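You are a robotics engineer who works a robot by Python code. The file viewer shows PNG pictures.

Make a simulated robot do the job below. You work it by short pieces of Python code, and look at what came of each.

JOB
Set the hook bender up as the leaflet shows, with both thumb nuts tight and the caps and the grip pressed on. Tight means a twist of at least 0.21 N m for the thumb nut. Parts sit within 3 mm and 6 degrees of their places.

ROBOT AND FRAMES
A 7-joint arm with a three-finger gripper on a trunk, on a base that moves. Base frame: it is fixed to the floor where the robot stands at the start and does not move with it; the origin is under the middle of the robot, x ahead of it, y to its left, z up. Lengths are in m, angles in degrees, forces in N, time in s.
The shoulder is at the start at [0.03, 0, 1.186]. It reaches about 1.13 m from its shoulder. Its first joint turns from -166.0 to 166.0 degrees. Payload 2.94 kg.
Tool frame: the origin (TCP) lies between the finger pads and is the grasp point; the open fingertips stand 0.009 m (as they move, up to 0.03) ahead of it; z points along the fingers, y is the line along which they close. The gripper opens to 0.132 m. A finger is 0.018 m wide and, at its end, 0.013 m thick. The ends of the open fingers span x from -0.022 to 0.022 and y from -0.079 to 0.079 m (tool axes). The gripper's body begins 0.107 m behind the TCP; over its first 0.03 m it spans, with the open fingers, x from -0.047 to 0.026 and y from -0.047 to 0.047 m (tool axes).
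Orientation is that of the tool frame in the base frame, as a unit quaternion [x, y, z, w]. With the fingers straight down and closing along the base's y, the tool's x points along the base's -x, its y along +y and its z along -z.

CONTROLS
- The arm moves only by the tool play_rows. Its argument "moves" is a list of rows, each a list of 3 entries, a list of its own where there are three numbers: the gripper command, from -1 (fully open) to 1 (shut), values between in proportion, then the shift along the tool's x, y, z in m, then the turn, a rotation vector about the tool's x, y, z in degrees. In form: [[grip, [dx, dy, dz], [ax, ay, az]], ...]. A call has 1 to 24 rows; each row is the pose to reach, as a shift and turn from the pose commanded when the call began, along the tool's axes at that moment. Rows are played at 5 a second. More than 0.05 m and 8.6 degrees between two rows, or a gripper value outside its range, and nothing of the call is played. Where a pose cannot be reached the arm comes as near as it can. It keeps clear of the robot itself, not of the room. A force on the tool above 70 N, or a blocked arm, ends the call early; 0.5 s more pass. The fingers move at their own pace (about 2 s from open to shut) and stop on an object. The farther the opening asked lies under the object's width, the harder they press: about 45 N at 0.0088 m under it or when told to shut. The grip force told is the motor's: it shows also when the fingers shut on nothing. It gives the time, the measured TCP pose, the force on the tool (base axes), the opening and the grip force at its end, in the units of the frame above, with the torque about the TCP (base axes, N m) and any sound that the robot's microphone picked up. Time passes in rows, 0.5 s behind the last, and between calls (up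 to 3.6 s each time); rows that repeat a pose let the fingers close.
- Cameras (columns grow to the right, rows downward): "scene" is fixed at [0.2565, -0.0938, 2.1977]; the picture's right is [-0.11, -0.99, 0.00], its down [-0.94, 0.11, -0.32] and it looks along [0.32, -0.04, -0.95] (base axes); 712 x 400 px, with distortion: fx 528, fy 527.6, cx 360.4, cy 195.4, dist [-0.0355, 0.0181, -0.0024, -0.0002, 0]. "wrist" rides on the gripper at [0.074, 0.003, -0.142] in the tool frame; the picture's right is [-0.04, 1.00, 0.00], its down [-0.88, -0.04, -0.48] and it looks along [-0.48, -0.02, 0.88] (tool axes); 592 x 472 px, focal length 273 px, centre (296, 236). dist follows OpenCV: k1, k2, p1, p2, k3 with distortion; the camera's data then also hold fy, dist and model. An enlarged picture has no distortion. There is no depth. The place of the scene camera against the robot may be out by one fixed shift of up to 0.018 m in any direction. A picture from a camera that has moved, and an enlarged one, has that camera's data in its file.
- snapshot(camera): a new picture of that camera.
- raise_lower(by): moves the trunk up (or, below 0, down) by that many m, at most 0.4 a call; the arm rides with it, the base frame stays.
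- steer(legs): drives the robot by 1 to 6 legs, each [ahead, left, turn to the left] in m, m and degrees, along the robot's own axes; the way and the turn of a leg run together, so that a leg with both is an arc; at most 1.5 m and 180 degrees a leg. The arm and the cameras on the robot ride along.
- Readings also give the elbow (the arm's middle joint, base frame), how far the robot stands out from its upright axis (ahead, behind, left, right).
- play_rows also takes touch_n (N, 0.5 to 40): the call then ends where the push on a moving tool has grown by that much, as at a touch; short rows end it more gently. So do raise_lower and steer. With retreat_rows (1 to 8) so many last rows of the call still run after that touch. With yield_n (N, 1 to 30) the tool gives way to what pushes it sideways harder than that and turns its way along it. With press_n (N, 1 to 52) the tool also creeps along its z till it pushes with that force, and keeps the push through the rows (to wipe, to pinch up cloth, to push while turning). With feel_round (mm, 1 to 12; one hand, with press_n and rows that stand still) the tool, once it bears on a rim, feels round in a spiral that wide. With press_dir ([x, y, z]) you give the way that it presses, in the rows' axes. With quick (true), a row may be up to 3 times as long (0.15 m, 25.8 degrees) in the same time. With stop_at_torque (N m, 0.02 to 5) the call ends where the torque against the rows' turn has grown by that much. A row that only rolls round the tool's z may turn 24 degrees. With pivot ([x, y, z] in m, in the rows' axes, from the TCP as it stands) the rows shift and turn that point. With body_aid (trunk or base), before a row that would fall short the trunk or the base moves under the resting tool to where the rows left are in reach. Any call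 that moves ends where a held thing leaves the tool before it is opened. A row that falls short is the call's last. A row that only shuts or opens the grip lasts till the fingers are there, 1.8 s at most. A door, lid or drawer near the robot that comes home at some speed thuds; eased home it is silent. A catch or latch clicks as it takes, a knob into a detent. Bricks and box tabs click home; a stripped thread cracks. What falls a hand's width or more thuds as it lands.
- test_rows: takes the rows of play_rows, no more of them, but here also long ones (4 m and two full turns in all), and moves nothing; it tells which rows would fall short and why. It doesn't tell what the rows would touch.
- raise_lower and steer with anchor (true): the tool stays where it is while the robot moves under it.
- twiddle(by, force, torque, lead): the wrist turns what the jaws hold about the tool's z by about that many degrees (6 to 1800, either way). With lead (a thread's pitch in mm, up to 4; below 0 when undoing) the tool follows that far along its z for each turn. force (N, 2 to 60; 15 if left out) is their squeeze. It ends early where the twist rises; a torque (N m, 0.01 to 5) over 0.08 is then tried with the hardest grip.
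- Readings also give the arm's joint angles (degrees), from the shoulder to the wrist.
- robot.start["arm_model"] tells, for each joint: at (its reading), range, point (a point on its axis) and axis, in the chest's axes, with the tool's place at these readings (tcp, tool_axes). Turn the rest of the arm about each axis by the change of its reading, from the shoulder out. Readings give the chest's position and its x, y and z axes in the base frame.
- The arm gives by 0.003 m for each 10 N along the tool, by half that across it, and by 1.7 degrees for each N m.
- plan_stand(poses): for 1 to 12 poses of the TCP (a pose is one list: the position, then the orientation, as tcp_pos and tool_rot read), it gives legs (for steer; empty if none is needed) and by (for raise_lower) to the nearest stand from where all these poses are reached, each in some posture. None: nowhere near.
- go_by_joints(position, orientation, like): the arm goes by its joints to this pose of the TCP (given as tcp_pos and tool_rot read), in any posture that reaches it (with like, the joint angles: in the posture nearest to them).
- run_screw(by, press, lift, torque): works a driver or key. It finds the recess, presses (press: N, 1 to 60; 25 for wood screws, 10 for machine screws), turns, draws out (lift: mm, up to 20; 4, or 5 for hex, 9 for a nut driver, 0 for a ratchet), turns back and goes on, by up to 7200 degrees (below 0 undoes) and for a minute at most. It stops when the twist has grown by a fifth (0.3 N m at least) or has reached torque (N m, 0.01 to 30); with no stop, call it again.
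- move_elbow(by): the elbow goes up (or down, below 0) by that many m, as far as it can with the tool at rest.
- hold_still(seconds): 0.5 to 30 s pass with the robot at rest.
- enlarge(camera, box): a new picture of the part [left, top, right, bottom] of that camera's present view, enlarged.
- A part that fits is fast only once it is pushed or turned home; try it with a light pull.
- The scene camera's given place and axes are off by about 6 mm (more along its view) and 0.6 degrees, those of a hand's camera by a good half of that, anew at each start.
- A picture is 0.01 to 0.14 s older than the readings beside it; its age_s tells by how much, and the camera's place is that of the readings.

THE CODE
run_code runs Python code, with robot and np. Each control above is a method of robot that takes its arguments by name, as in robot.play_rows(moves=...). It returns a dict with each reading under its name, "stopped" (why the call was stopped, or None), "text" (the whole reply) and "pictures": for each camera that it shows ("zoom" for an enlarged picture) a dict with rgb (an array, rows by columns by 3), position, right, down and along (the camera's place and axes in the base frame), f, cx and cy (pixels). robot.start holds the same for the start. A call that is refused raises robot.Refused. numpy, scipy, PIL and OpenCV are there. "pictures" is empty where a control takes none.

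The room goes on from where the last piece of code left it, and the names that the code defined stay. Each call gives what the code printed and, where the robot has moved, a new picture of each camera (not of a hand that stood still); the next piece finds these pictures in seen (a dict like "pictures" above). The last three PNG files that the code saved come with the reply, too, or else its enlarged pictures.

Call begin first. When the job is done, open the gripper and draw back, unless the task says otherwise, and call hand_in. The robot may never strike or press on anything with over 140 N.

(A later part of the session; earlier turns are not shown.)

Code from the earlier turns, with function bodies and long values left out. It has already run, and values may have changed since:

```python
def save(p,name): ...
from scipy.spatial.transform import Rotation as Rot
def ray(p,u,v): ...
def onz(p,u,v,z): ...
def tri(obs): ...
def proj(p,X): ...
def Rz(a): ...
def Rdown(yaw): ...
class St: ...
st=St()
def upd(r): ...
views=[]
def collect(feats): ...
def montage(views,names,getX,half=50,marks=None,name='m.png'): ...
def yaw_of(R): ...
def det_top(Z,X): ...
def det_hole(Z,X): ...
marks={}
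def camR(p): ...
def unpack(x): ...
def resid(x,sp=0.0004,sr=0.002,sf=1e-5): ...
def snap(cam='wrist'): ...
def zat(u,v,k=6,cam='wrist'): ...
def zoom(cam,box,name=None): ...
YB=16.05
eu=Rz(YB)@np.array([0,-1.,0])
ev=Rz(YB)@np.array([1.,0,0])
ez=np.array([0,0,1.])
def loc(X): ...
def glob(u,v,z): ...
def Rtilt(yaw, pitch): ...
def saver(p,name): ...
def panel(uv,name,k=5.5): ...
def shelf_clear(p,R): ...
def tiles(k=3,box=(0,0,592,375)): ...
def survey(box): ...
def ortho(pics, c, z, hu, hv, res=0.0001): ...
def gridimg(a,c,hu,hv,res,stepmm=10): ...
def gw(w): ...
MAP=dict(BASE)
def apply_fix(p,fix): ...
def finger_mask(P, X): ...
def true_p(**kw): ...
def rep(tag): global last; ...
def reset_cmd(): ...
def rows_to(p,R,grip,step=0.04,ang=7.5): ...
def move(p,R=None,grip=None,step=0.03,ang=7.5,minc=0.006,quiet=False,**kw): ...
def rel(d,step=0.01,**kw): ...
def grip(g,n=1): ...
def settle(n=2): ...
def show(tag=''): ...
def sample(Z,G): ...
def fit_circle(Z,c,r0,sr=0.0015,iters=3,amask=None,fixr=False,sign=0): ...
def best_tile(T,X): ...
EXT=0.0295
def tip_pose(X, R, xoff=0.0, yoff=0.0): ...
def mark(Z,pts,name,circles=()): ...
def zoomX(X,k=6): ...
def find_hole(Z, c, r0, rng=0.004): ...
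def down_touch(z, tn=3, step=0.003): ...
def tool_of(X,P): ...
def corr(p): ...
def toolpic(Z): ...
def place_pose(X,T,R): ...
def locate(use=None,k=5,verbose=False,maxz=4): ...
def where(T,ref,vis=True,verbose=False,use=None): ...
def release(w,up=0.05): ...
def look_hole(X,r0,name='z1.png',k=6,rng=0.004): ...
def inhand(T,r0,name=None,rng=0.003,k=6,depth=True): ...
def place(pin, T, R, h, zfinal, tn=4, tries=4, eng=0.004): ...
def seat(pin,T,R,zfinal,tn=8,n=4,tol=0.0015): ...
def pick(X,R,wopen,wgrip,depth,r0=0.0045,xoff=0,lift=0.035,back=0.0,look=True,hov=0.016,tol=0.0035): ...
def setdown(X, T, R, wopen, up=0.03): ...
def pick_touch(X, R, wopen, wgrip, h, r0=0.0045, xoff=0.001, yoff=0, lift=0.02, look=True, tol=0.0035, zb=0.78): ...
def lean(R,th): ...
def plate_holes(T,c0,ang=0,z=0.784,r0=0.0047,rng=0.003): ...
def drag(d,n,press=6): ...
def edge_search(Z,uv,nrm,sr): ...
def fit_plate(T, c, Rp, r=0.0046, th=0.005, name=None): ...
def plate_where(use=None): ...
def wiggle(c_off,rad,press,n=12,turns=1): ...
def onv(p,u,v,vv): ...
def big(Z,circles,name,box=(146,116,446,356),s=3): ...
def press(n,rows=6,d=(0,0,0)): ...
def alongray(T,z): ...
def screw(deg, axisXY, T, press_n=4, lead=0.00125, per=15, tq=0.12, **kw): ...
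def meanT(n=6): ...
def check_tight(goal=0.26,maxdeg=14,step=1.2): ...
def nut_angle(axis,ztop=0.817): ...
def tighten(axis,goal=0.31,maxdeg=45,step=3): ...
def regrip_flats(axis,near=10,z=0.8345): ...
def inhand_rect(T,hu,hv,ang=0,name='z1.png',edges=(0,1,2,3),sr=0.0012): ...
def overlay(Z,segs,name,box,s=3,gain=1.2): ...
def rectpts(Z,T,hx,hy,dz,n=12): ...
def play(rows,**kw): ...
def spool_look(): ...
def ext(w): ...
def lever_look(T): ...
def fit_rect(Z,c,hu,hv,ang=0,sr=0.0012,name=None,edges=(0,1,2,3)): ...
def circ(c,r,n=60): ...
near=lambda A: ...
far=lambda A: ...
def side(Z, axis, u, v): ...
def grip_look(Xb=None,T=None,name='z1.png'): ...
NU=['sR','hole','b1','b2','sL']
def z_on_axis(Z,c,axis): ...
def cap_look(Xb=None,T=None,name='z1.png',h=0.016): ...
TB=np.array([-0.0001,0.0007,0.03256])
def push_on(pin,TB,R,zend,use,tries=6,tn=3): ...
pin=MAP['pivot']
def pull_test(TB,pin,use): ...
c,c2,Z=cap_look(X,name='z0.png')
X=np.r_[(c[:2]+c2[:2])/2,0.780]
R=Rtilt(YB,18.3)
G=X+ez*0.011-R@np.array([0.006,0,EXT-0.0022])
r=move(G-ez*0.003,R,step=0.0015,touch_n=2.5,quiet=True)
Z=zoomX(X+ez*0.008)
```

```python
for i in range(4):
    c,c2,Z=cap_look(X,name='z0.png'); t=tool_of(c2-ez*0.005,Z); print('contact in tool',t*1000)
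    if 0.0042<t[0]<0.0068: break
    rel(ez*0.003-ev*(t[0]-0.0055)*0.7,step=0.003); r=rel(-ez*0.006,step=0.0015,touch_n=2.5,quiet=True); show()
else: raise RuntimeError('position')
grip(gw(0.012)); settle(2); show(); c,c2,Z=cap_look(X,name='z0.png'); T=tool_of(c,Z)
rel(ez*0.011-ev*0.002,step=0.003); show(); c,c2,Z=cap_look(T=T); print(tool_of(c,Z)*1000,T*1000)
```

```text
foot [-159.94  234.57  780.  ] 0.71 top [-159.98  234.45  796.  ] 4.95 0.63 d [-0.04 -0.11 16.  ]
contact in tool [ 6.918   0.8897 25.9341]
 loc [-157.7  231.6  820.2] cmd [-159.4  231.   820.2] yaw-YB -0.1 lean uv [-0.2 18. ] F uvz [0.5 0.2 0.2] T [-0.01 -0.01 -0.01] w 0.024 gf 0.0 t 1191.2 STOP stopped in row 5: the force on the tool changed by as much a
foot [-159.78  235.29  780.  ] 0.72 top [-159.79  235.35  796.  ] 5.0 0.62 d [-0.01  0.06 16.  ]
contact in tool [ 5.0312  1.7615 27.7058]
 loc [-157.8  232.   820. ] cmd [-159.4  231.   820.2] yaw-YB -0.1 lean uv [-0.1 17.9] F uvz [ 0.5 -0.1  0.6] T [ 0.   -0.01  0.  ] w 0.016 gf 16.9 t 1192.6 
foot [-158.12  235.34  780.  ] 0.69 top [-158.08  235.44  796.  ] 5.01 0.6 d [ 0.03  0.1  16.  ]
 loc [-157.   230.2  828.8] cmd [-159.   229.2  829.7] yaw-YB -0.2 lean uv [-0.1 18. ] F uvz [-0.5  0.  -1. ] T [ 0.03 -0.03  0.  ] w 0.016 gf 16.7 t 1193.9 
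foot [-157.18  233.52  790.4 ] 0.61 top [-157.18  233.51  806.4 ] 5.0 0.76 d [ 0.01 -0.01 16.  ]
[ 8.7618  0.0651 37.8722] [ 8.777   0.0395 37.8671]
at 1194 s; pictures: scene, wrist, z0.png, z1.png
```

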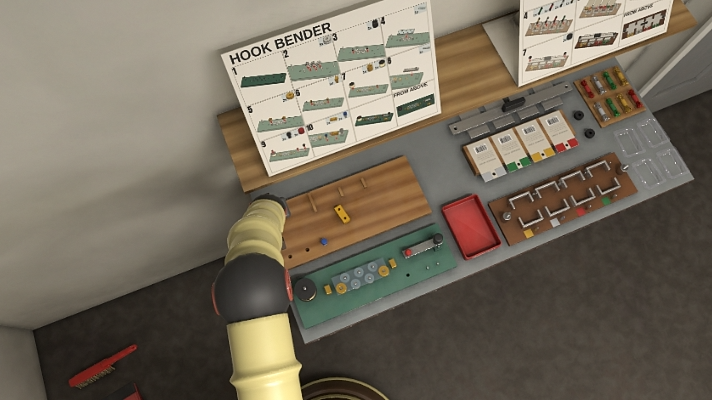

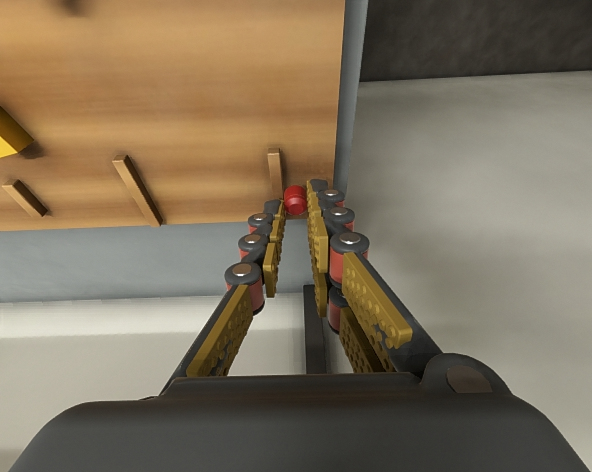

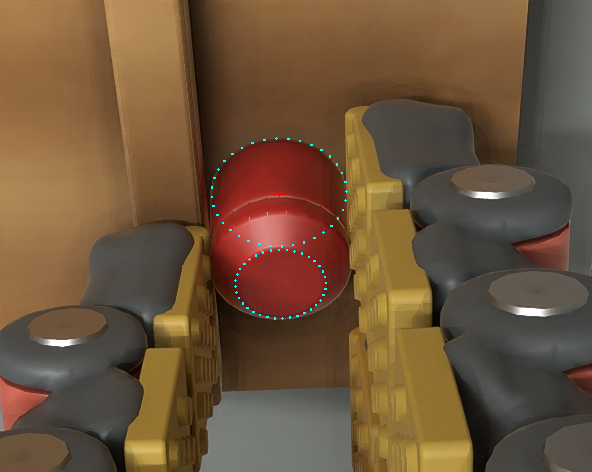

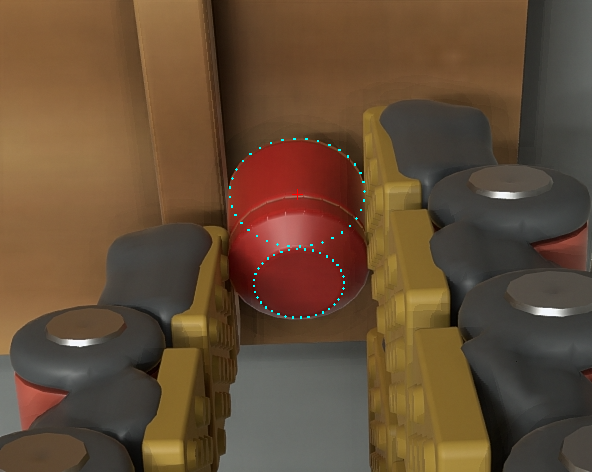

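```python
move(place_pose(glob(-0.16,0.19,0.80),T,R),R,step=0.008)
c=setdown(glob(-0.130,0.138,0.780),T,R,0.026); print(loc(c))
R=Rdown(YB); X=np.r_[c[:2],0.780]; move(tip_pose(X+ez*0.028,R),R,grip=gw(0.024)); settle(1)
c,c2,Z=cap_look(X,name='z0.png'); X=np.r_[(c[:2]+c2[:2])/2,0.780]; assert np.linalg.norm((c-c2)[:2])<0.001
r=move(tip_pose(X+ez*0.003,R),R,step=0.003,touch_n=3,quiet=True); show(); assert st.p[2]<0.816
grip(gw(0.006)); settle(3); show()
c,c2,Z=cap_look(X,name='z0.png'); T=tool_of(c,Z); print(T*1000)
rel(ez*0.012,step=0.004); rel(ez*0.025-ev*0.02,step=0.01); show()
c,c2,Z=cap_look(T=T); TB=tool_of(c,Z); print(TB*1000,(tool_of(c2,Z))*1000); TB[:2]=(TB[:2]+tool_of(c2,Z)[:2])/2
```

```text
set loc [-129.4  134.3  819.1] cmd [-129.9  134.4  819.1] yaw-YB -0.1 lean uv [-0.1 17.8] F uvz [-0.  -0.5  2.4] T [0.03 0.06 0.04] w 0.016 gf 16.6 t 1199.6 STOP stopped in row 5: the force on the tool changed by as much a
[-0.1295  0.1378  0.7804]
foot [-129.78  138.7   780.  ] 1.0 top [-129.69  138.44  796.  ] 4.8 0.7 d [ 0.1  -0.26 16.  ]
 loc [-129.8  139.   812.7] cmd [-129.7  138.6  812.6] yaw-YB 0.0 lean uv [0.  0.1] F uvz [1.  0.  0.5] T [ 0.01 -0.03  0.03] w 0.0239 gf 0.1 t 1205.8 
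 loc [-129.8  138.7  813. ] cmd [-129.7  138.6  812.6] yaw-YB 0.0 lean uv [0. 0.] F uvz [ 0.8 -0.1 -0.8] T [0.01 0.02 0.  ] w 0.0143 gf 32.8 t 1207.7 
foot [-130.33  138.12  780.  ] 0.9 top [-130.21  137.83  796.  ] 4.86 0.64 d [ 0.12 -0.29 16.  ]
[-0.1893  0.6132 33.3997]
 loc [-130.2  118.9  849.8] cmd [-129.9  118.5  849.7] yaw-YB 0.0 lean uv [0. 0.] F uvz [-0.   0.2  0.1] T [ 0.   -0.02  0.02] w 0.0143 gf 32.5 t 1210.1 
foot [-130.96  119.29  815.96] 0.94 top [-130.92  119.07  831.96] 5.03 0.73 d [ 0.05 -0.22 16.  ]
[-0.3476  0.6177 33.3997] [-0.1256  0.5476 17.3998]
at 1210 s; pictures: scene, wrist, z0.png, z1.png
```

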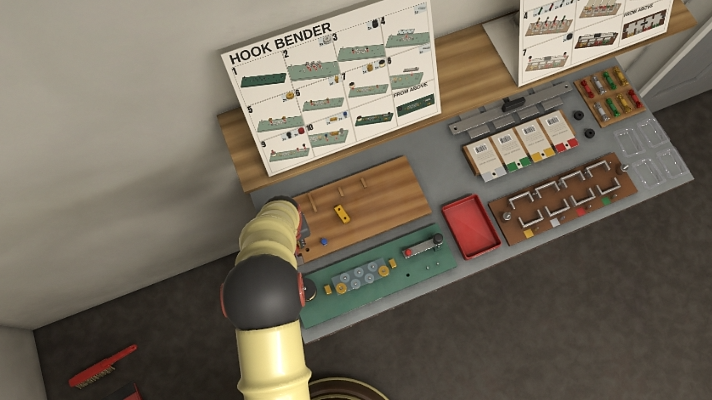

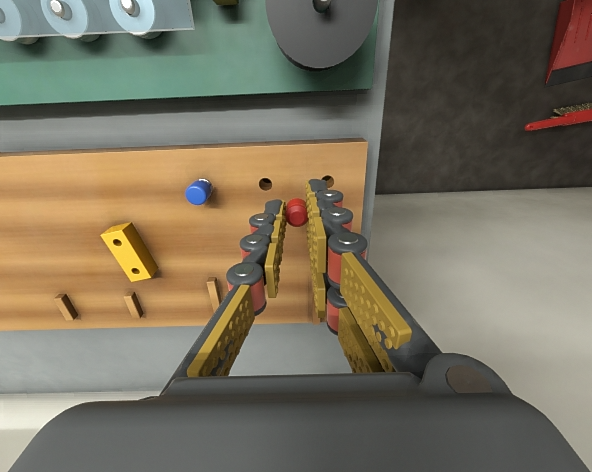

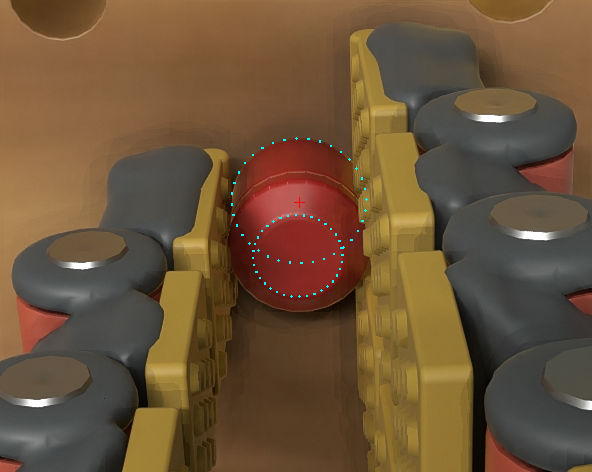

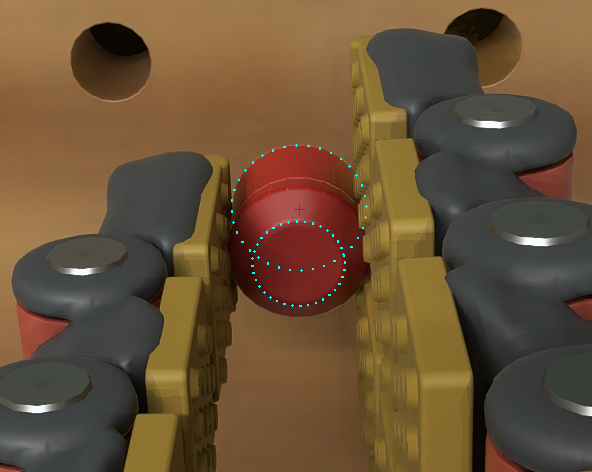

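```python
pin=MAP['post']; NU2=['sL','sR']
move(place_pose(glob(-0.135,0.085,0.865),TB,R),R); move(place_pose(pin+ez*0.035,TB,R),R)
e=push_on(pin,TB,R,0.820,NU2)
r=press(18,10); print(r['mean force']); where(TB,pin,use=NU2); c,c2,Z=cap_look(T=TB); print(tool_of(c2,Z)*1000)
```

```text
try 0 loc [-146.6    6.   863.6] cmd [-146.2    7.4  863.6] yaw-YB 0.0 lean uv [ 0.1 -0. ] F uvz [ 1.3  1.  -0.3] T [-0.03 -0.01  0.01] w 0.0143 gf 32.0 t 1216.3 STOP stopped in row 7: the force on the tool changed by as much a
  part rel. target (mm) [-0.61 -0.37 -2.25]
try 1 loc [-145.6    6.9  854.6] cmd [-146.2    7.4  854.6] yaw-YB 0.0 lean uv [0. 0.] F uvz [0.4 0.3 0.9] T [-0.01  0.01  0.  ] w 0.0143 gf 32.1 t 1220.4 STOP stopped in row 11: the force on the tool changed by as much 
  part rel. target (mm) [  0.1   -0.18 -10.84]
SOUND ['heard: snap']
press loc [-145.5    7.   854.2] cmd [-146.2    7.4  854.2] yaw-YB 0.0 lean uv [ 0.1 -0.1] F uvz [-1.2 -3.2 18.1] T [ 0.    0.14 -0.05] w 0.0143 gf 32.0 t 1222.5 
[-2.95, 0.1, 16.5]
  part rel. target (mm) [  0.24  -0.2  -11.6 ]
foot [-146.67    7.43  820.43] 0.87 top [-146.7     7.22  836.43] 4.9 0.63 d [-0.03 -0.22 16.  ]
[ 0.0572  0.6378 17.4001]
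at 1223 s; pictures: scene, wrist, z1.png
```

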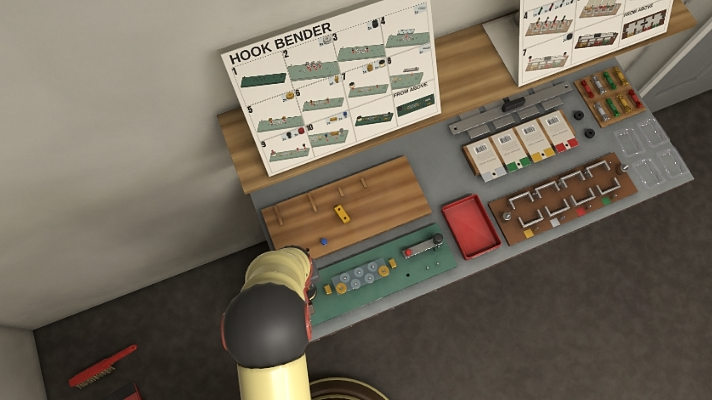

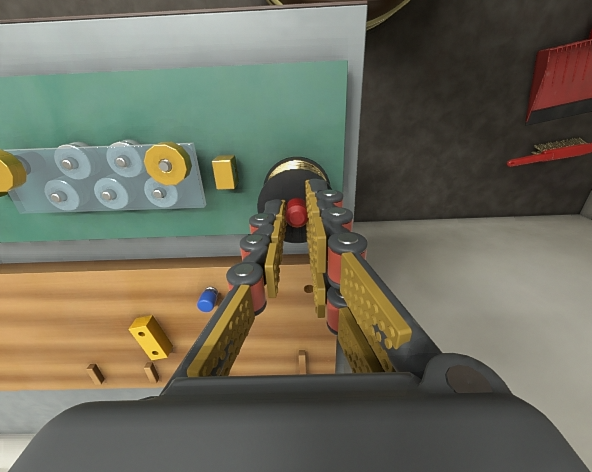

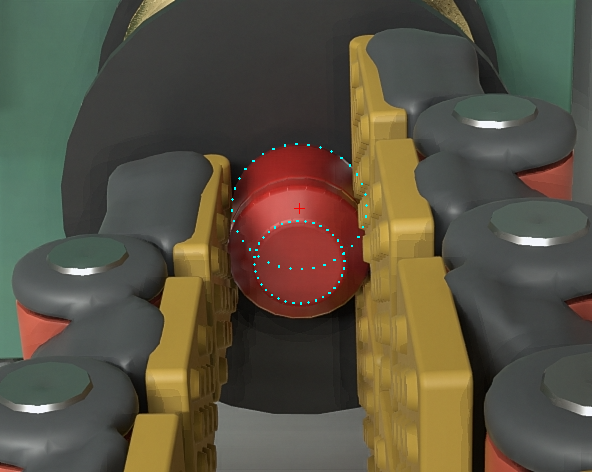

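```python
pull_test(TB,pin,NU2)
release(0.024,0.04)
R=Rtilt(YB+11.3,5.5); X=glob(0.018,0.168,0.795)
move(glob(-0.05,0.07,0.89),Rdown(YB),grip=gw(0.03)); move(tip_pose(X+ez*0.03-ev*0.03,R),R); move(tip_pose(X+ez*0.012,R),R,step=0.01); settle(1); show(); print(shelf_clear(st.p,st.R))
def block_look(Xc,ang,name='z1.png'):
    Z=zoomX(Xc,4.5); d=np.cos(np.radians(ang))*eu+np.sin(np.radians(ang))*ev
    h1,r1,q1=find_hole(Z,Xc-d*0.015,0.0035,0.003); h2,r2,q2=find_hole(Z,Xc+d*0.015,0.0035,0.003)
    L=np.linalg.norm(h2-h1); mark(Z,[h1,h2],name,[(h1,r1),(h2,r2)])
    c=(h1+h2)/2; a=np.degrees(np.arctan2((h2-h1)@ev,(h2-h1)@eu)); c=Z['position']+(c-Z['position'])*0.030/L
    print('spacing %.2f r %.2f %.2f q %.2f %.2f'%(L*1000,r1*1000,r2*1000,q1,q2),'centre',(loc(c)*1000).round(2),'ang %.2f'%a); return c,a,Z
c,a,Z=block_look(X,101.3)
```

```text
press loc [-145.5    7.1  854.9] cmd [-146.2    7.4  854.9] yaw-YB 0.0 lean uv [0. 0.] F uvz [0.4 0.2 1.5] T [ 0.06  0.04 -0.04] w 0.0143 gf 32.3 t 1223.9 
pull loc [-145.5    7.1  854.9] cmd [-146.2    7.4  854.9] yaw-YB 0.0 lean uv [-0.1  0.1] F uvz [ 0.5  0.7 -1.1] T [ 0.07 -0.01  0.04] w 0.0143 gf 32.1 t 1225.2 STOP stopped in row 4: the force on the tool changed by as much a
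[0.77, -0.18, -1.41]
  part rel. target (mm) [  0.03  -0.01 -10.66]
press loc [-145.5    7.2  854.8] cmd [-146.2    7.4  854.8] yaw-YB 0.0 lean uv [0. 0.] F uvz [-0.2 -2.  11.5] T [-0.01  0.03  0.01] w 0.0143 gf 32.4 t 1227.4 
press loc [-145.5    7.1  854.8] cmd [-146.2    7.4  854.8] yaw-YB 0.0 lean uv [0.2 0.1] F uvz [-0.7 -0.2  0.6] T [-0.06 -0.09  0.01] w 0.0143 gf 32.3 t 1228.6 
 loc [ 18.1 165.6 835.9] cmd [ 18.4 165.3 836.3] yaw-YB 10.9 lean uv [-1.2  5.4] F uvz [-0.9 -0.1 -0.5] T [-0.02  0.    0.01] w 0.0295 gf 0.1 t 1237.2 
0.020797961053461322
spacing 30.13 r 3.63 3.64 q 0.99 0.99 centre [ 17.95 167.74 795.76] ang 101.56
at 1237 s; pictures: scene, wrist, z1.png
```

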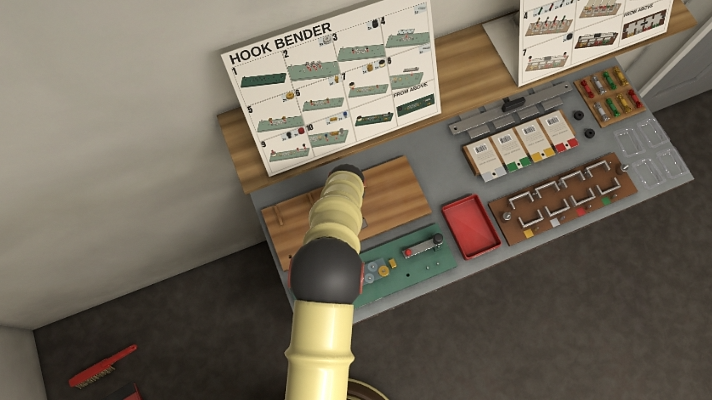

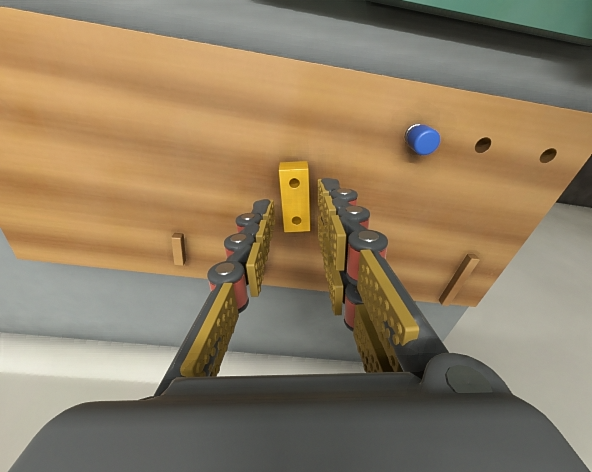

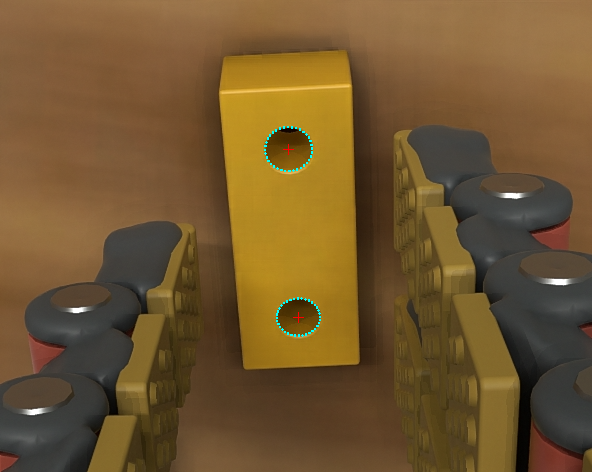

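```python
X=np.r_[c[:2],0.796]; R=Rtilt(YB+a-90,5.5)
G=tip_pose(X-ez*0.005+R[:,2]*0.005,R)
move(G+ez*0.014,R,step=0.01); r=move(G,R,step=0.003,touch_n=3,quiet=True); show(); assert st.p[2]<G[2]+0.003
grip(gw(0.013)); settle(3); show(); P=snap(); T=tool_of(X,P)
rel(ez*0.012,step=0.004); rel(ez*0.015-ev*0.015,step=0.01); show(); st.load=np.array([0,0,-1.2])
c,a,Z=block_look(st.p+st.R@T,a); TH=tool_of(c,Z); ra=a-(yaw_of(Z['Rt'])-YB); print(TH*1000,T*1000,ra)
R=Rtilt(YB+180-ra,5.5); BC=(MAP['b1']+MAP['b2'])/2
move(place_pose(glob(0.07,0.09,0.875),TH,st.Rc),st.Rc); move(place_pose(glob(0.13,-0.04,0.885),TH,R),R); move(place_pose(BC+ez*0.06,TH,R),R); show()
c,a,Z=block_look(st.p+st.R@TH,180); print(tool_of(c,Z)*1000)
```

```text
loc [ 18.4 164.4 816.5] cmd [ 18.4 165.3 815.6] yaw-YB 11.4 lean uv [-1.4  5.3] F uvz [0.3 0.2 0.3] T [-0.01  0.04  0.01] w 0.0295 gf 0.0 t 1239.2 
 loc [ 18.3 164.8 816.8] cmd [ 18.4 165.3 815.6] yaw-YB 11.5 lean uv [-1.3  5.2] F uvz [-0.1 -1.1  1.1] T [ 0.03 -0.02 -0.01] w 0.0201 gf 26.5 t 1241.4 
 loc [ 18.2 150.7 839.6] cmd [ 18.4 150.4 842.2] yaw-YB 11.5 lean uv [-1.3  5.2] F uvz [ 0.4 -0.7 -0.4] T [ 0.02 -0.04 -0.01] w 0.0201 gf 26.9 t 1243.8 
spacing 29.89 r 3.61 3.63 q 1.00 0.93 centre [ 17.77 152.3  819.06] ang 101.46
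[-0.3781 -0.1741 20.4131] [-0.9109 -0.3764 20.1305] 90.00192652700937
 loc [193.3 -55.7 873.3] cmd [192.  -57.3 872.9] yaw-YB 89.8 lean uv [-5.5  0.1] F uvz [ 0.3 -0.5 -0.6] T [-0.01 -0.01  0.01] w 0.0196 gf 26.7 t 1249.8 
spacing 29.97 r 3.56 3.61 q 0.81 0.91 centre [190.22 -55.85 852.88] ang 179.72
[-0.2466 -0.1457 19.9765]
at 1250 s; pictures: scene, wrist, z1.png
```

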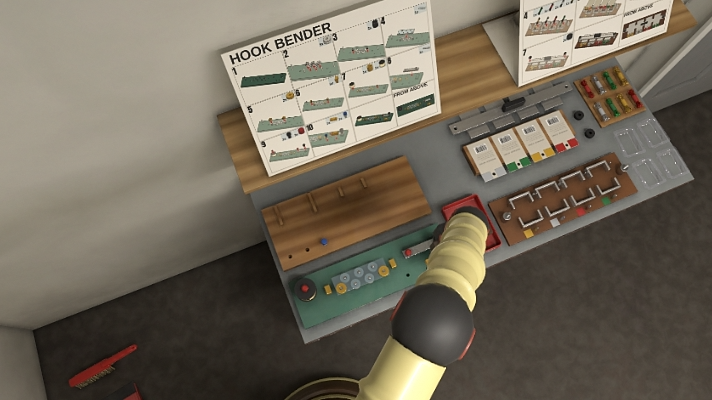

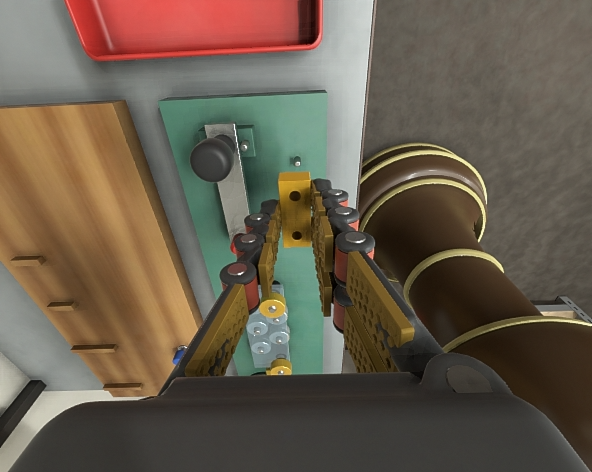

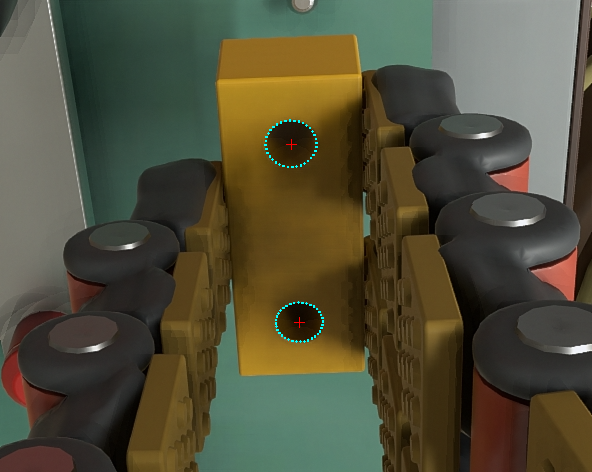

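```python
TH=(TH+tool_of(c,Z))/2
place(BC,TH,R,0.016,0.7955,tn=3,tries=6); top=seat(BC,TH,R,0.7945,tn=6,tol=0.002); settle(3); print(st.r['mean force'])
c,a,Z=block_look(st.p+st.R@TH,180)
```

```text
try 0 loc [191.1 -57.5 828.3] cmd [191.7 -57.6 828.3] yaw-YB 90.2 lean uv [-5.6 -0. ] F uvz [-0.2 -0.3 -0.3] T [ 0.01  0.   -0.01] w 0.0196 gf 27.1 t 1253.5 STOP stopped in row 5: the force on the tool changed by as much a
  part rel. target (mm) [-1.61 -0.15 15.88]
try 1 loc [191.8 -57.  828.4] cmd [191.7 -57.6 828.4] yaw-YB 90.2 lean uv [-5.6 -0. ] F uvz [-0.1  0.7 -0.4] T [-0.02  0.01 -0.01] w 0.0196 gf 26.7 t 1256.1 STOP stopped in row 4: the force on the tool changed by as much a
  part rel. target (mm) [-0.78 -0.   16.06]
try 2 loc [192.7 -57.5 825. ] cmd [191.7 -57.6 825. ] yaw-YB 89.7 lean uv [-5.5  0.1] F uvz [ 1.3  0.1 -0.8] T [-0.08  0.02  0.02] w 0.0196 gf 26.1 t 1258.7 STOP stopped in row 6: the force on the tool changed by as much a
  part rel. target (mm) [-0.19 -0.49 13.4 ]
try 3 loc [192.3 -58.5 815.4] cmd [191.7 -57.7 815.5] yaw-YB 89.7 lean uv [-5.5  0.1] F uvz [ 1.7 -0.6  0.3] T [-0.08 -0.01  0.04] w 0.0196 gf 26.9 t 1262.1 
top z 795.3
top z 795.3
[0.2, -1.18, -0.19]
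spacing 30.07 r 3.57 3.62 q 0.82 0.84 centre [190.19 -59.04 795.51] ang 179.67
at 1263 s; pictures: scene, wrist, z1.png
```

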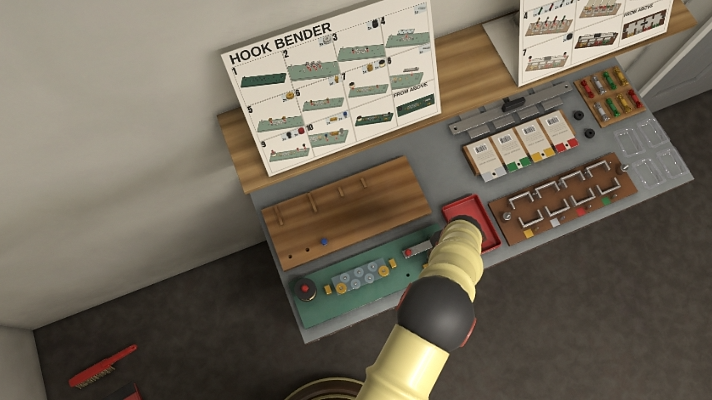

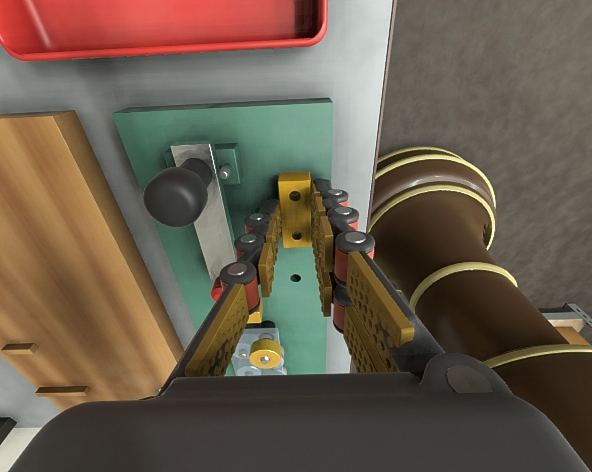

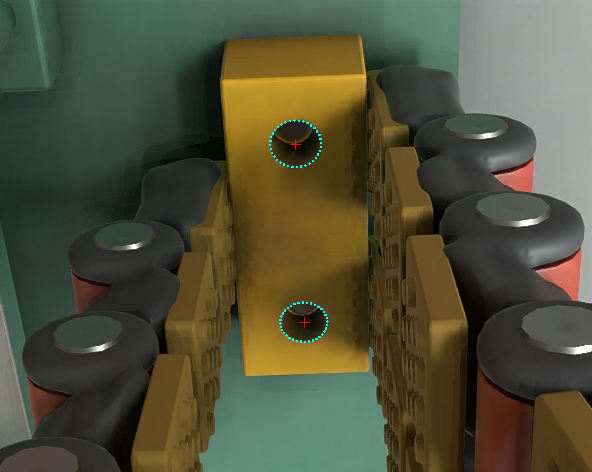

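```python
press(6,6); st.load=np.zeros(3); release(0.028,0.08)
R=Rdown(YB); move(glob(0.08,0.0,0.91),Rdown(YB+30),grip=gw(0.026)); X=glob(-0.0555,0.1135,0.800)
move(tip_pose(X+ez*0.05,R),R); move(tip_pose(X+ez*0.008,R),R,step=0.01); settle(1); show()
def blue_look(Xt=None,T=None,name='z1.png'):
    if T is not None: Xt=st.p+st.R@T
    Z=zoomX(Xt-ez*0.008)
    if T is not None: Xt=Z['tcp']+Z['Rt']@T
    a0=np.arctan2((Z['position']-Xt)@ev,(Z['position']-Xt)@eu)
    c,r,q=fit_circle(Z,Xt-ez*0.0015,0.0079,sr=0.0022,amask=lambda A:np.cos(A-a0)<-0.3,fixr=True)
    c2,r2,q2=fit_circle(Z,c-ez*0.0185,0.0073,sr=0.001,amask=lambda A:np.cos(A-a0)>0.6,fixr=True)
    print('head',(loc(c)*1000).round(2),round(q,2),'collar',(loc(c2)*1000).round(2),round(q2,2)); mark(Z,[c],name,[(c,r),(c2,r2)]); return c+ez*0.0015,c2,Z
c,c2,Z=blue_look(X)
```

```text
press loc [192.4 -58.4 814.9] cmd [191.7 -57.7 814.9] yaw-YB 89.7 lean uv [-5.5 -0.1] F uvz [ 0.3 -1.1  3.7] T [-0.09  0.05 -0.05] w 0.0201 gf 26.9 t 1264.2 
 loc [-56.4 112.3 836.8] cmd [-55.8 113.4 837.3] yaw-YB 0.0 lean uv [ 0.1 -0.1] F uvz [ 0.  -0.2  0.3] T [-0.03 -0.03  0.  ] w 0.0262 gf 0.0 t 1274.5 
head [-55.17 112.57 798.5 ] 0.97 collar [-55.11 113.48 780.  ] 0.73
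at 1275 s; pictures: scene, wrist, z1.png
```

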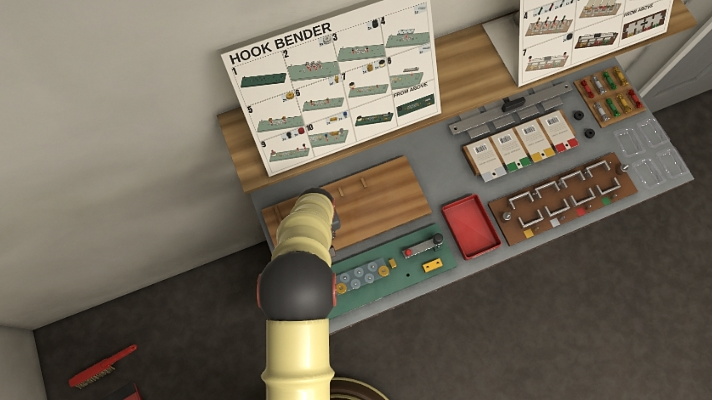

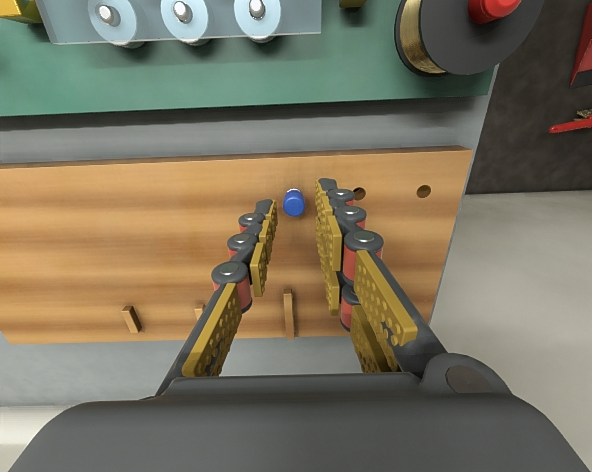

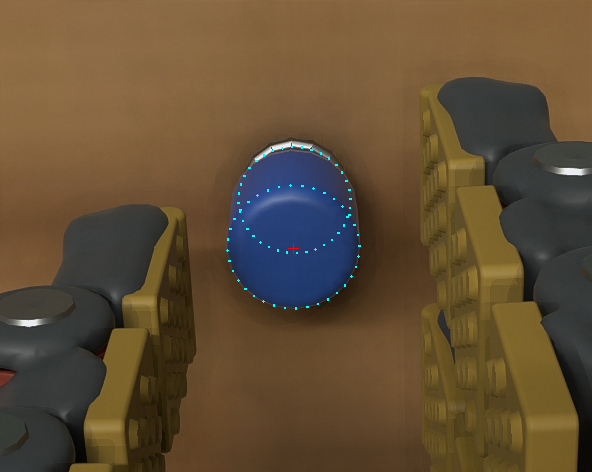

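```python
X=np.r_[c[:2],0.800]; Xh=X.copy()
r=move(tip_pose(X-ez*0.0125,R),R,step=0.003,touch_n=3,quiet=True); show(); assert st.p[2]<0.821
grip(gw(0.007)); settle(3); show(); c,c2,Z=blue_look(X,name='z0.png'); T=tool_of(c,Z); print(T*1000)
rel(ez*0.02,step=0.002,touch_n=12); rel(ez*0.012,step=0.006); show()
c,c2,Z=blue_look(T=T); TH=tool_of(c,Z); print(TH*1000)
overlay(Z,[(circ(c-ez*0.0015,0.0079),'cyan'),(circ(c-ez*0.020,0.0075),'red'),(circ(c-ez*0.035,0.004),'yellow')],'z2.png',(200,90,390,330),4,gain=1.4)
V=views[5]; Zs=V['z']['hole']; print(fit_circle(Zs,onz(Zs,*marks[(5,'hole')],0.7803),0.0044,sr=0.001)[1:])
```

```text
loc [-55.  111.9 816.2] cmd [-55.1 112.4 816.8] yaw-YB 0.0 lean uv [ 0.1 -0.1] F uvz [-0.5 -0.8 -0.1] T [ 0.    0.   -0.02] w 0.0262 gf 0.1 t 1276.3 
 loc [-54.5 111.8 816.4] cmd [-55.1 112.4 816.8] yaw-YB 0.2 lean uv [0.1 0.2] F uvz [-1.1 -0.3  1.2] T [ 0.01  0.   -0.01] w 0.0145 gf 26.5 t 1278.6 
head [-55.06 112.49 798.5 ] 0.78 collar [-54.83 113.47 780.  ] 0.67
[-0.5147  0.7666 16.2717]
 loc [-55.5 112.4 850.4] cmd [-55.4 112.3 848.9] yaw-YB 0.2 lean uv [0.3 0.2] F uvz [-0.3  0.1  0.3] T [0.01 0.02 0.02] w 0.0145 gf 26.5 t 1282.4 
head [-56.6  113.47 831.87] 0.86 collar [-56.26 114.59 813.37] 0.7
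[-0.3716  0.7671 16.2712]
(np.float64(0.004510363783904523), np.float64(0.7666666666666667))
at 1282 s; pictures: scene, wrist, z0.png, z1.png, z2.png
```

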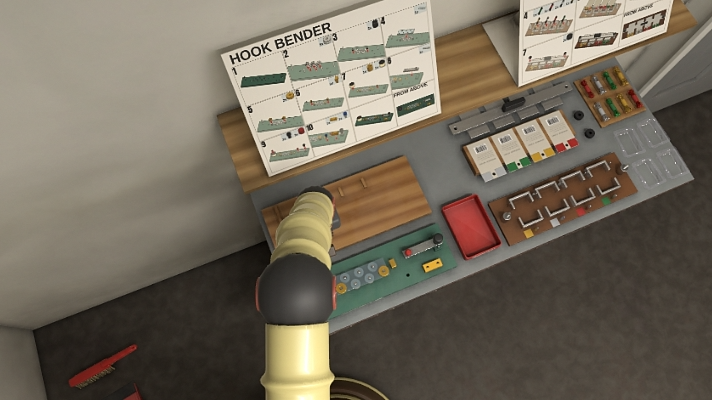

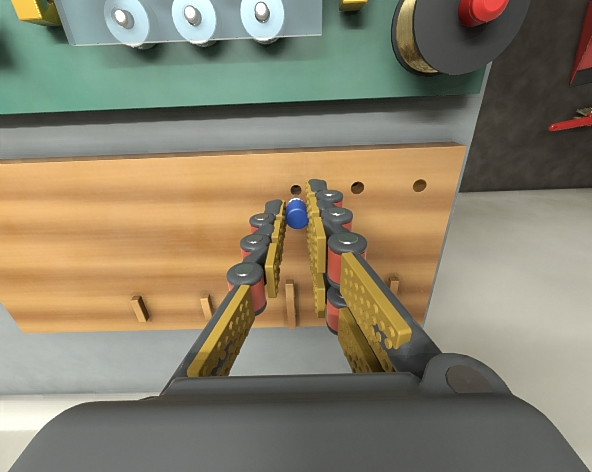

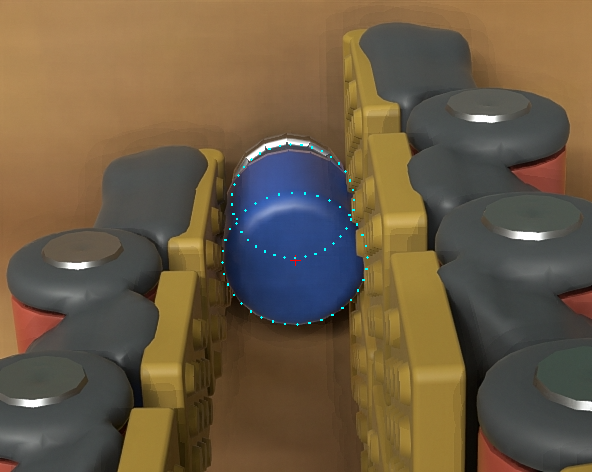

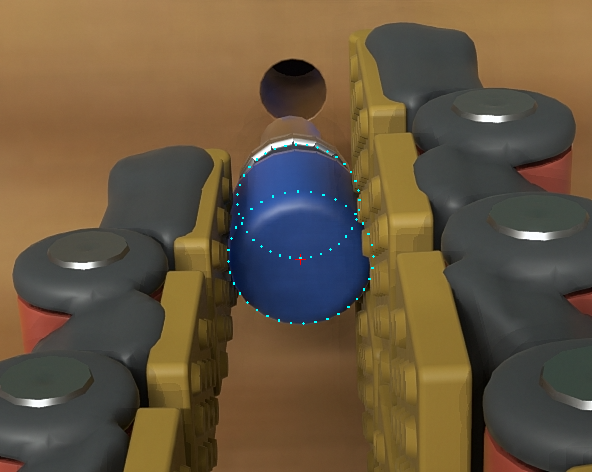

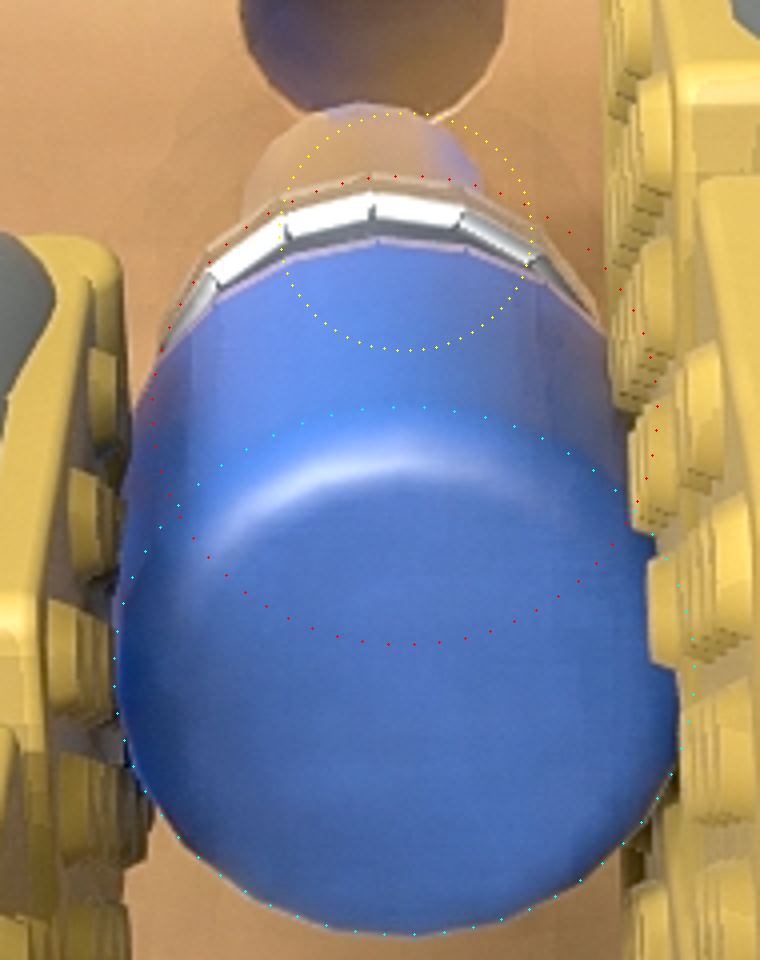

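```python
TT=np.array([-0.0002,-0.00058,0.0518]); R=Rdown(YB)@Rot.from_rotvec([-0.04,0,0]).as_matrix()
H=MAP['hole'].copy(); H[2]=0.7803
move(place_pose(glob(-0.03,0.09,0.86),TT,R),R); move(place_pose(H+ez*0.08,TT,R),R); move(place_pose(H+ez*0.02,TT,R),R,step=0.015); move(place_pose(H+ez*0.01,TT,R),R,step=0.005); move(place_pose(H+ez*0.004,TT,R),R,step=0.005); show()
NU=['sR','sL','stop']
where(TT,H,use=NU,verbose=True); Z=apply_fix(zoomX(H+ez*0.012),st.fix); tp=Z['tcp']+Z['Rt']@TT
overlay(Z,[(circ(H,0.0045),'red'),(circ(tp,0.004),'yellow'),(circ(tp+ez*0.0155,0.0075),'cyan')],'z1.png',(200,100,390,360),4,gain=1.4)
```

```text
loc [121.6 -54.1 835.7] cmd [121.3 -54.8 836. ] yaw-YB 0.0 lean uv [-2.4  0.2] F uvz [ 0.5  1.1 -0.3] T [0.02 0.   0.01] w 0.0145 gf 26.0 t 1289.0 
fix [ 0.63  0.91 -0.65] [-0.01 -0.01  0.02] {'stop': 0.2, 'sL': 0.1}
  part rel. target (mm) [-0.55  2.04  3.24]
at 1289 s; pictures: scene, wrist, z1.png
```

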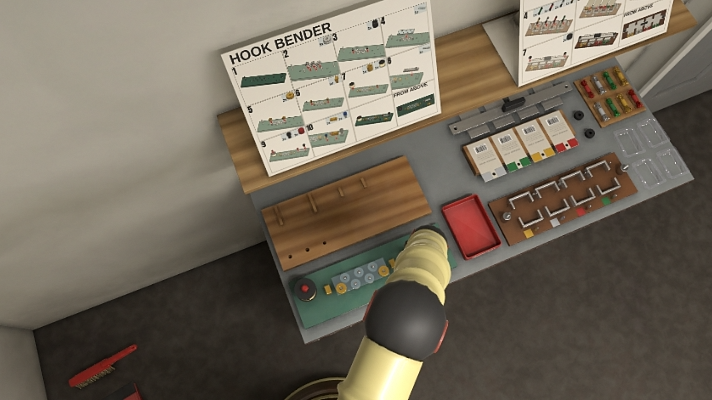

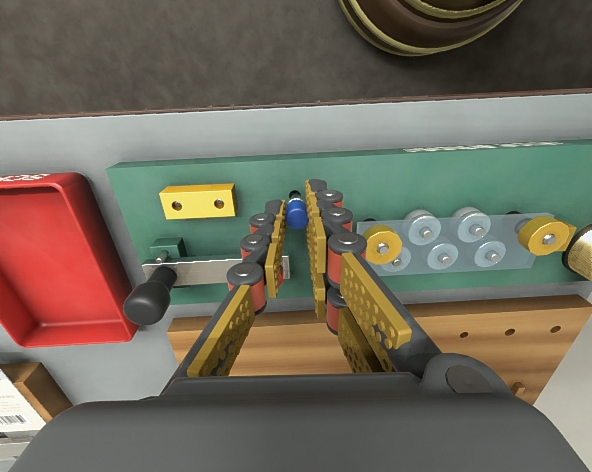

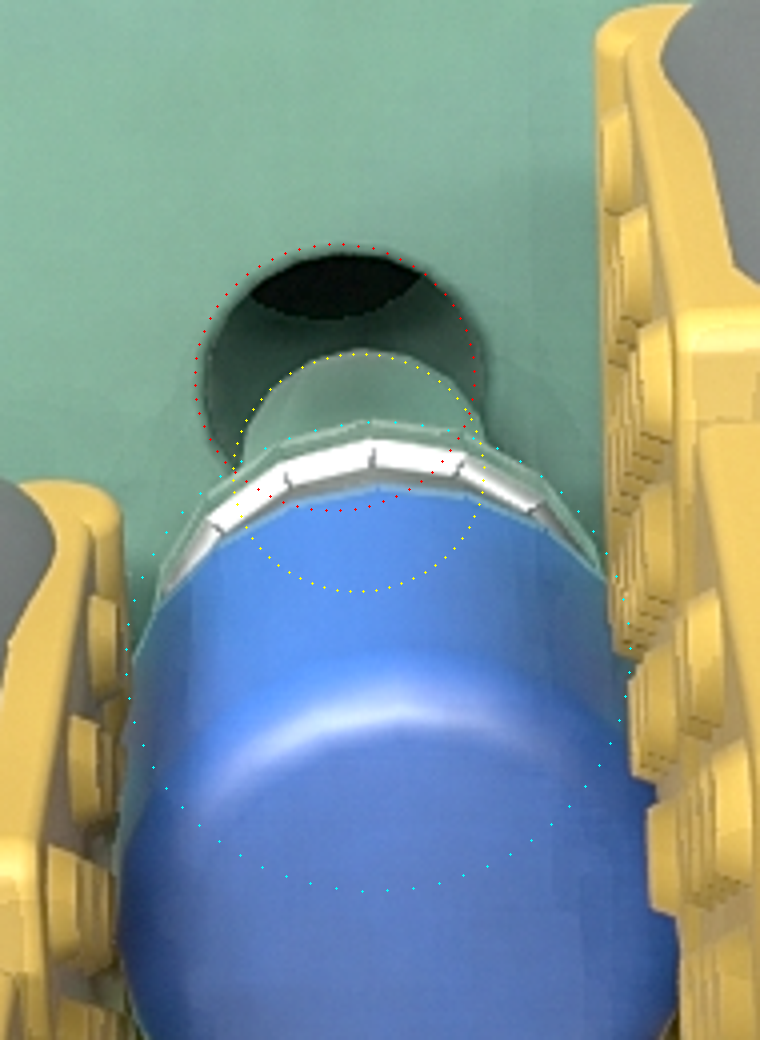

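```python
for i in range(7):
    r=move(place_pose(H-ez*0.017,TT,R),R,step=0.0015,touch_n=3,quiet=True); show('try %d'%i); e=where(TT,H,use=NU)
    if e[2]<-0.003: break
    move(place_pose(H+ez*0.0035,TT,R),R,step=0.004)
else: raise RuntimeError('not in')
for i in range(4):
    if (st.p+st.R@TT)[2]<H[2]-0.0145: break
    r=move(place_pose(H-ez*0.018,TT,R),R,step=0.0015,touch_n=6,quiet=True); show('seat')
press(7,8); e=where(TT,H,use=NU); Z=zoomX(H+ez*0.012); save(Z,'z1.png')
```

```text
try 0 loc [121.3 -53.8 831.6] cmd [121.3 -54.8 831.6] yaw-YB 0.0 lean uv [-2.4  0.1] F uvz [-0.5 -0.5  0.3] T [ 0.01  0.02 -0.01] w 0.0145 gf 26.0 t 1290.4 STOP stopped in row 4: the force on the tool changed by as much a
  part rel. target (mm) [-0.52  1.22 -0.28]
try 1 loc [121.7 -53.8 817.4] cmd [121.2 -54.8 817.4] yaw-YB 0.0 lean uv [-2.3 -0. ] F uvz [ 1.4 -1.4  0.1] T [-0.05  0.03  0.01] w 0.0145 gf 26.3 t 1294.4 STOP stopped in row 14: the force on the tool changed by as much 
  part rel. target (mm) [ -0.54   1.25 -14.87]
press loc [121.7 -53.7 817.3] cmd [121.2 -54.8 817.3] yaw-YB 0.0 lean uv [-2.4 -0. ] F uvz [-0.9 -2.9  7.2] T [-0.07  0.09  0.03] w 0.0145 gf 26.7 t 1296.2 
  part rel. target (mm) [  0.08   0.66 -14.6 ]
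at 1296 s; pictures: scene, wrist, z1.png
```

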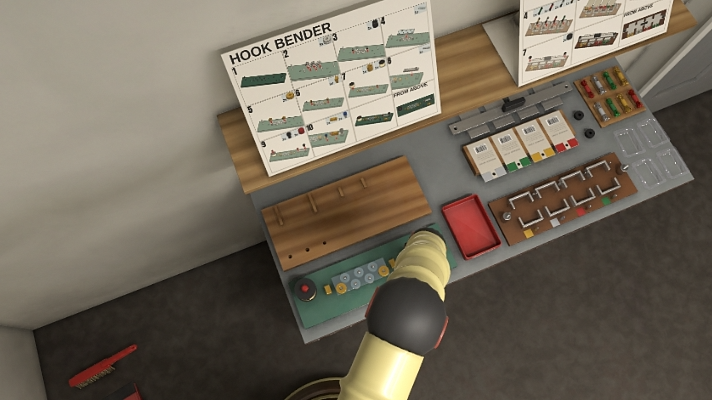

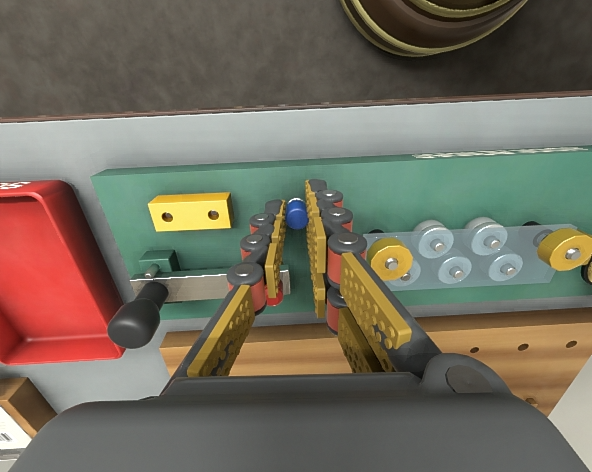

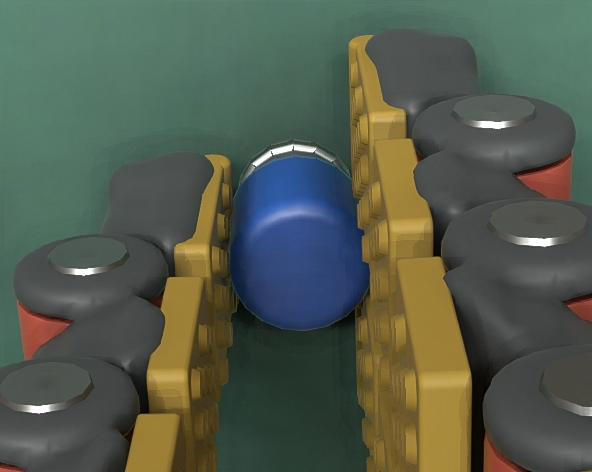

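```python
release(0.026,0.075)
MAPOK=['sR','sL','stop']
move(glob(0.13,0.06,0.93),Rdown(YB),grip=-1); settle(3)
P=locate(use=MAPOK,verbose=True); TA=[apply_fix(Z,st.fix) for Z in tiles(4,(130,60,480,215))]
move(glob(-0.07,0.06,0.93),Rdown(YB)); settle(3)
P=locate(use=MAPOK,verbose=True); TB_=[apply_fix(Z,st.fix) for Z in tiles(4,(130,60,480,215))]
a=np.concatenate([ortho(TB_,(-0.075,-0.02),0.80,0.11,0.07,0.00025),ortho(TA,(0.145,-0.02),0.80,0.11,0.07,0.00025)],1)
gridimg(a,(0.035,-0.02),0.22,0.07,0.00025,20).save('z1.png')
R=Rtilt(YB,42); move(glob(-0.06,0.02,0.92),Rtilt(YB,20)); move(glob(-0.07,0.03,0.90),R); settle(4); Zs1=zoomX(glob(-0.09,-0.01,0.80),2.6); saver(Zs1,'z2.png')
move(glob(0.16,0.03,0.90),R); settle(4); Zs2=zoomX(glob(0.16,-0.03,0.805),2.3); saver(Zs2,'z3.png')
```

```text
fix [ 0.29  0.47 -0.13] [ 0.02 -0.01  0.09] {'sR': 0.3, 'stop': 0.4, 'sL': 0.0}
fix [ 0.02 -0.04  0.5 ] [-0.02  0.   -0.  ] {'sL': 0.2, 'sR': 0.2}
at 1313 s; pictures: scene, wrist, z1.png, z2.png, z3.png
```

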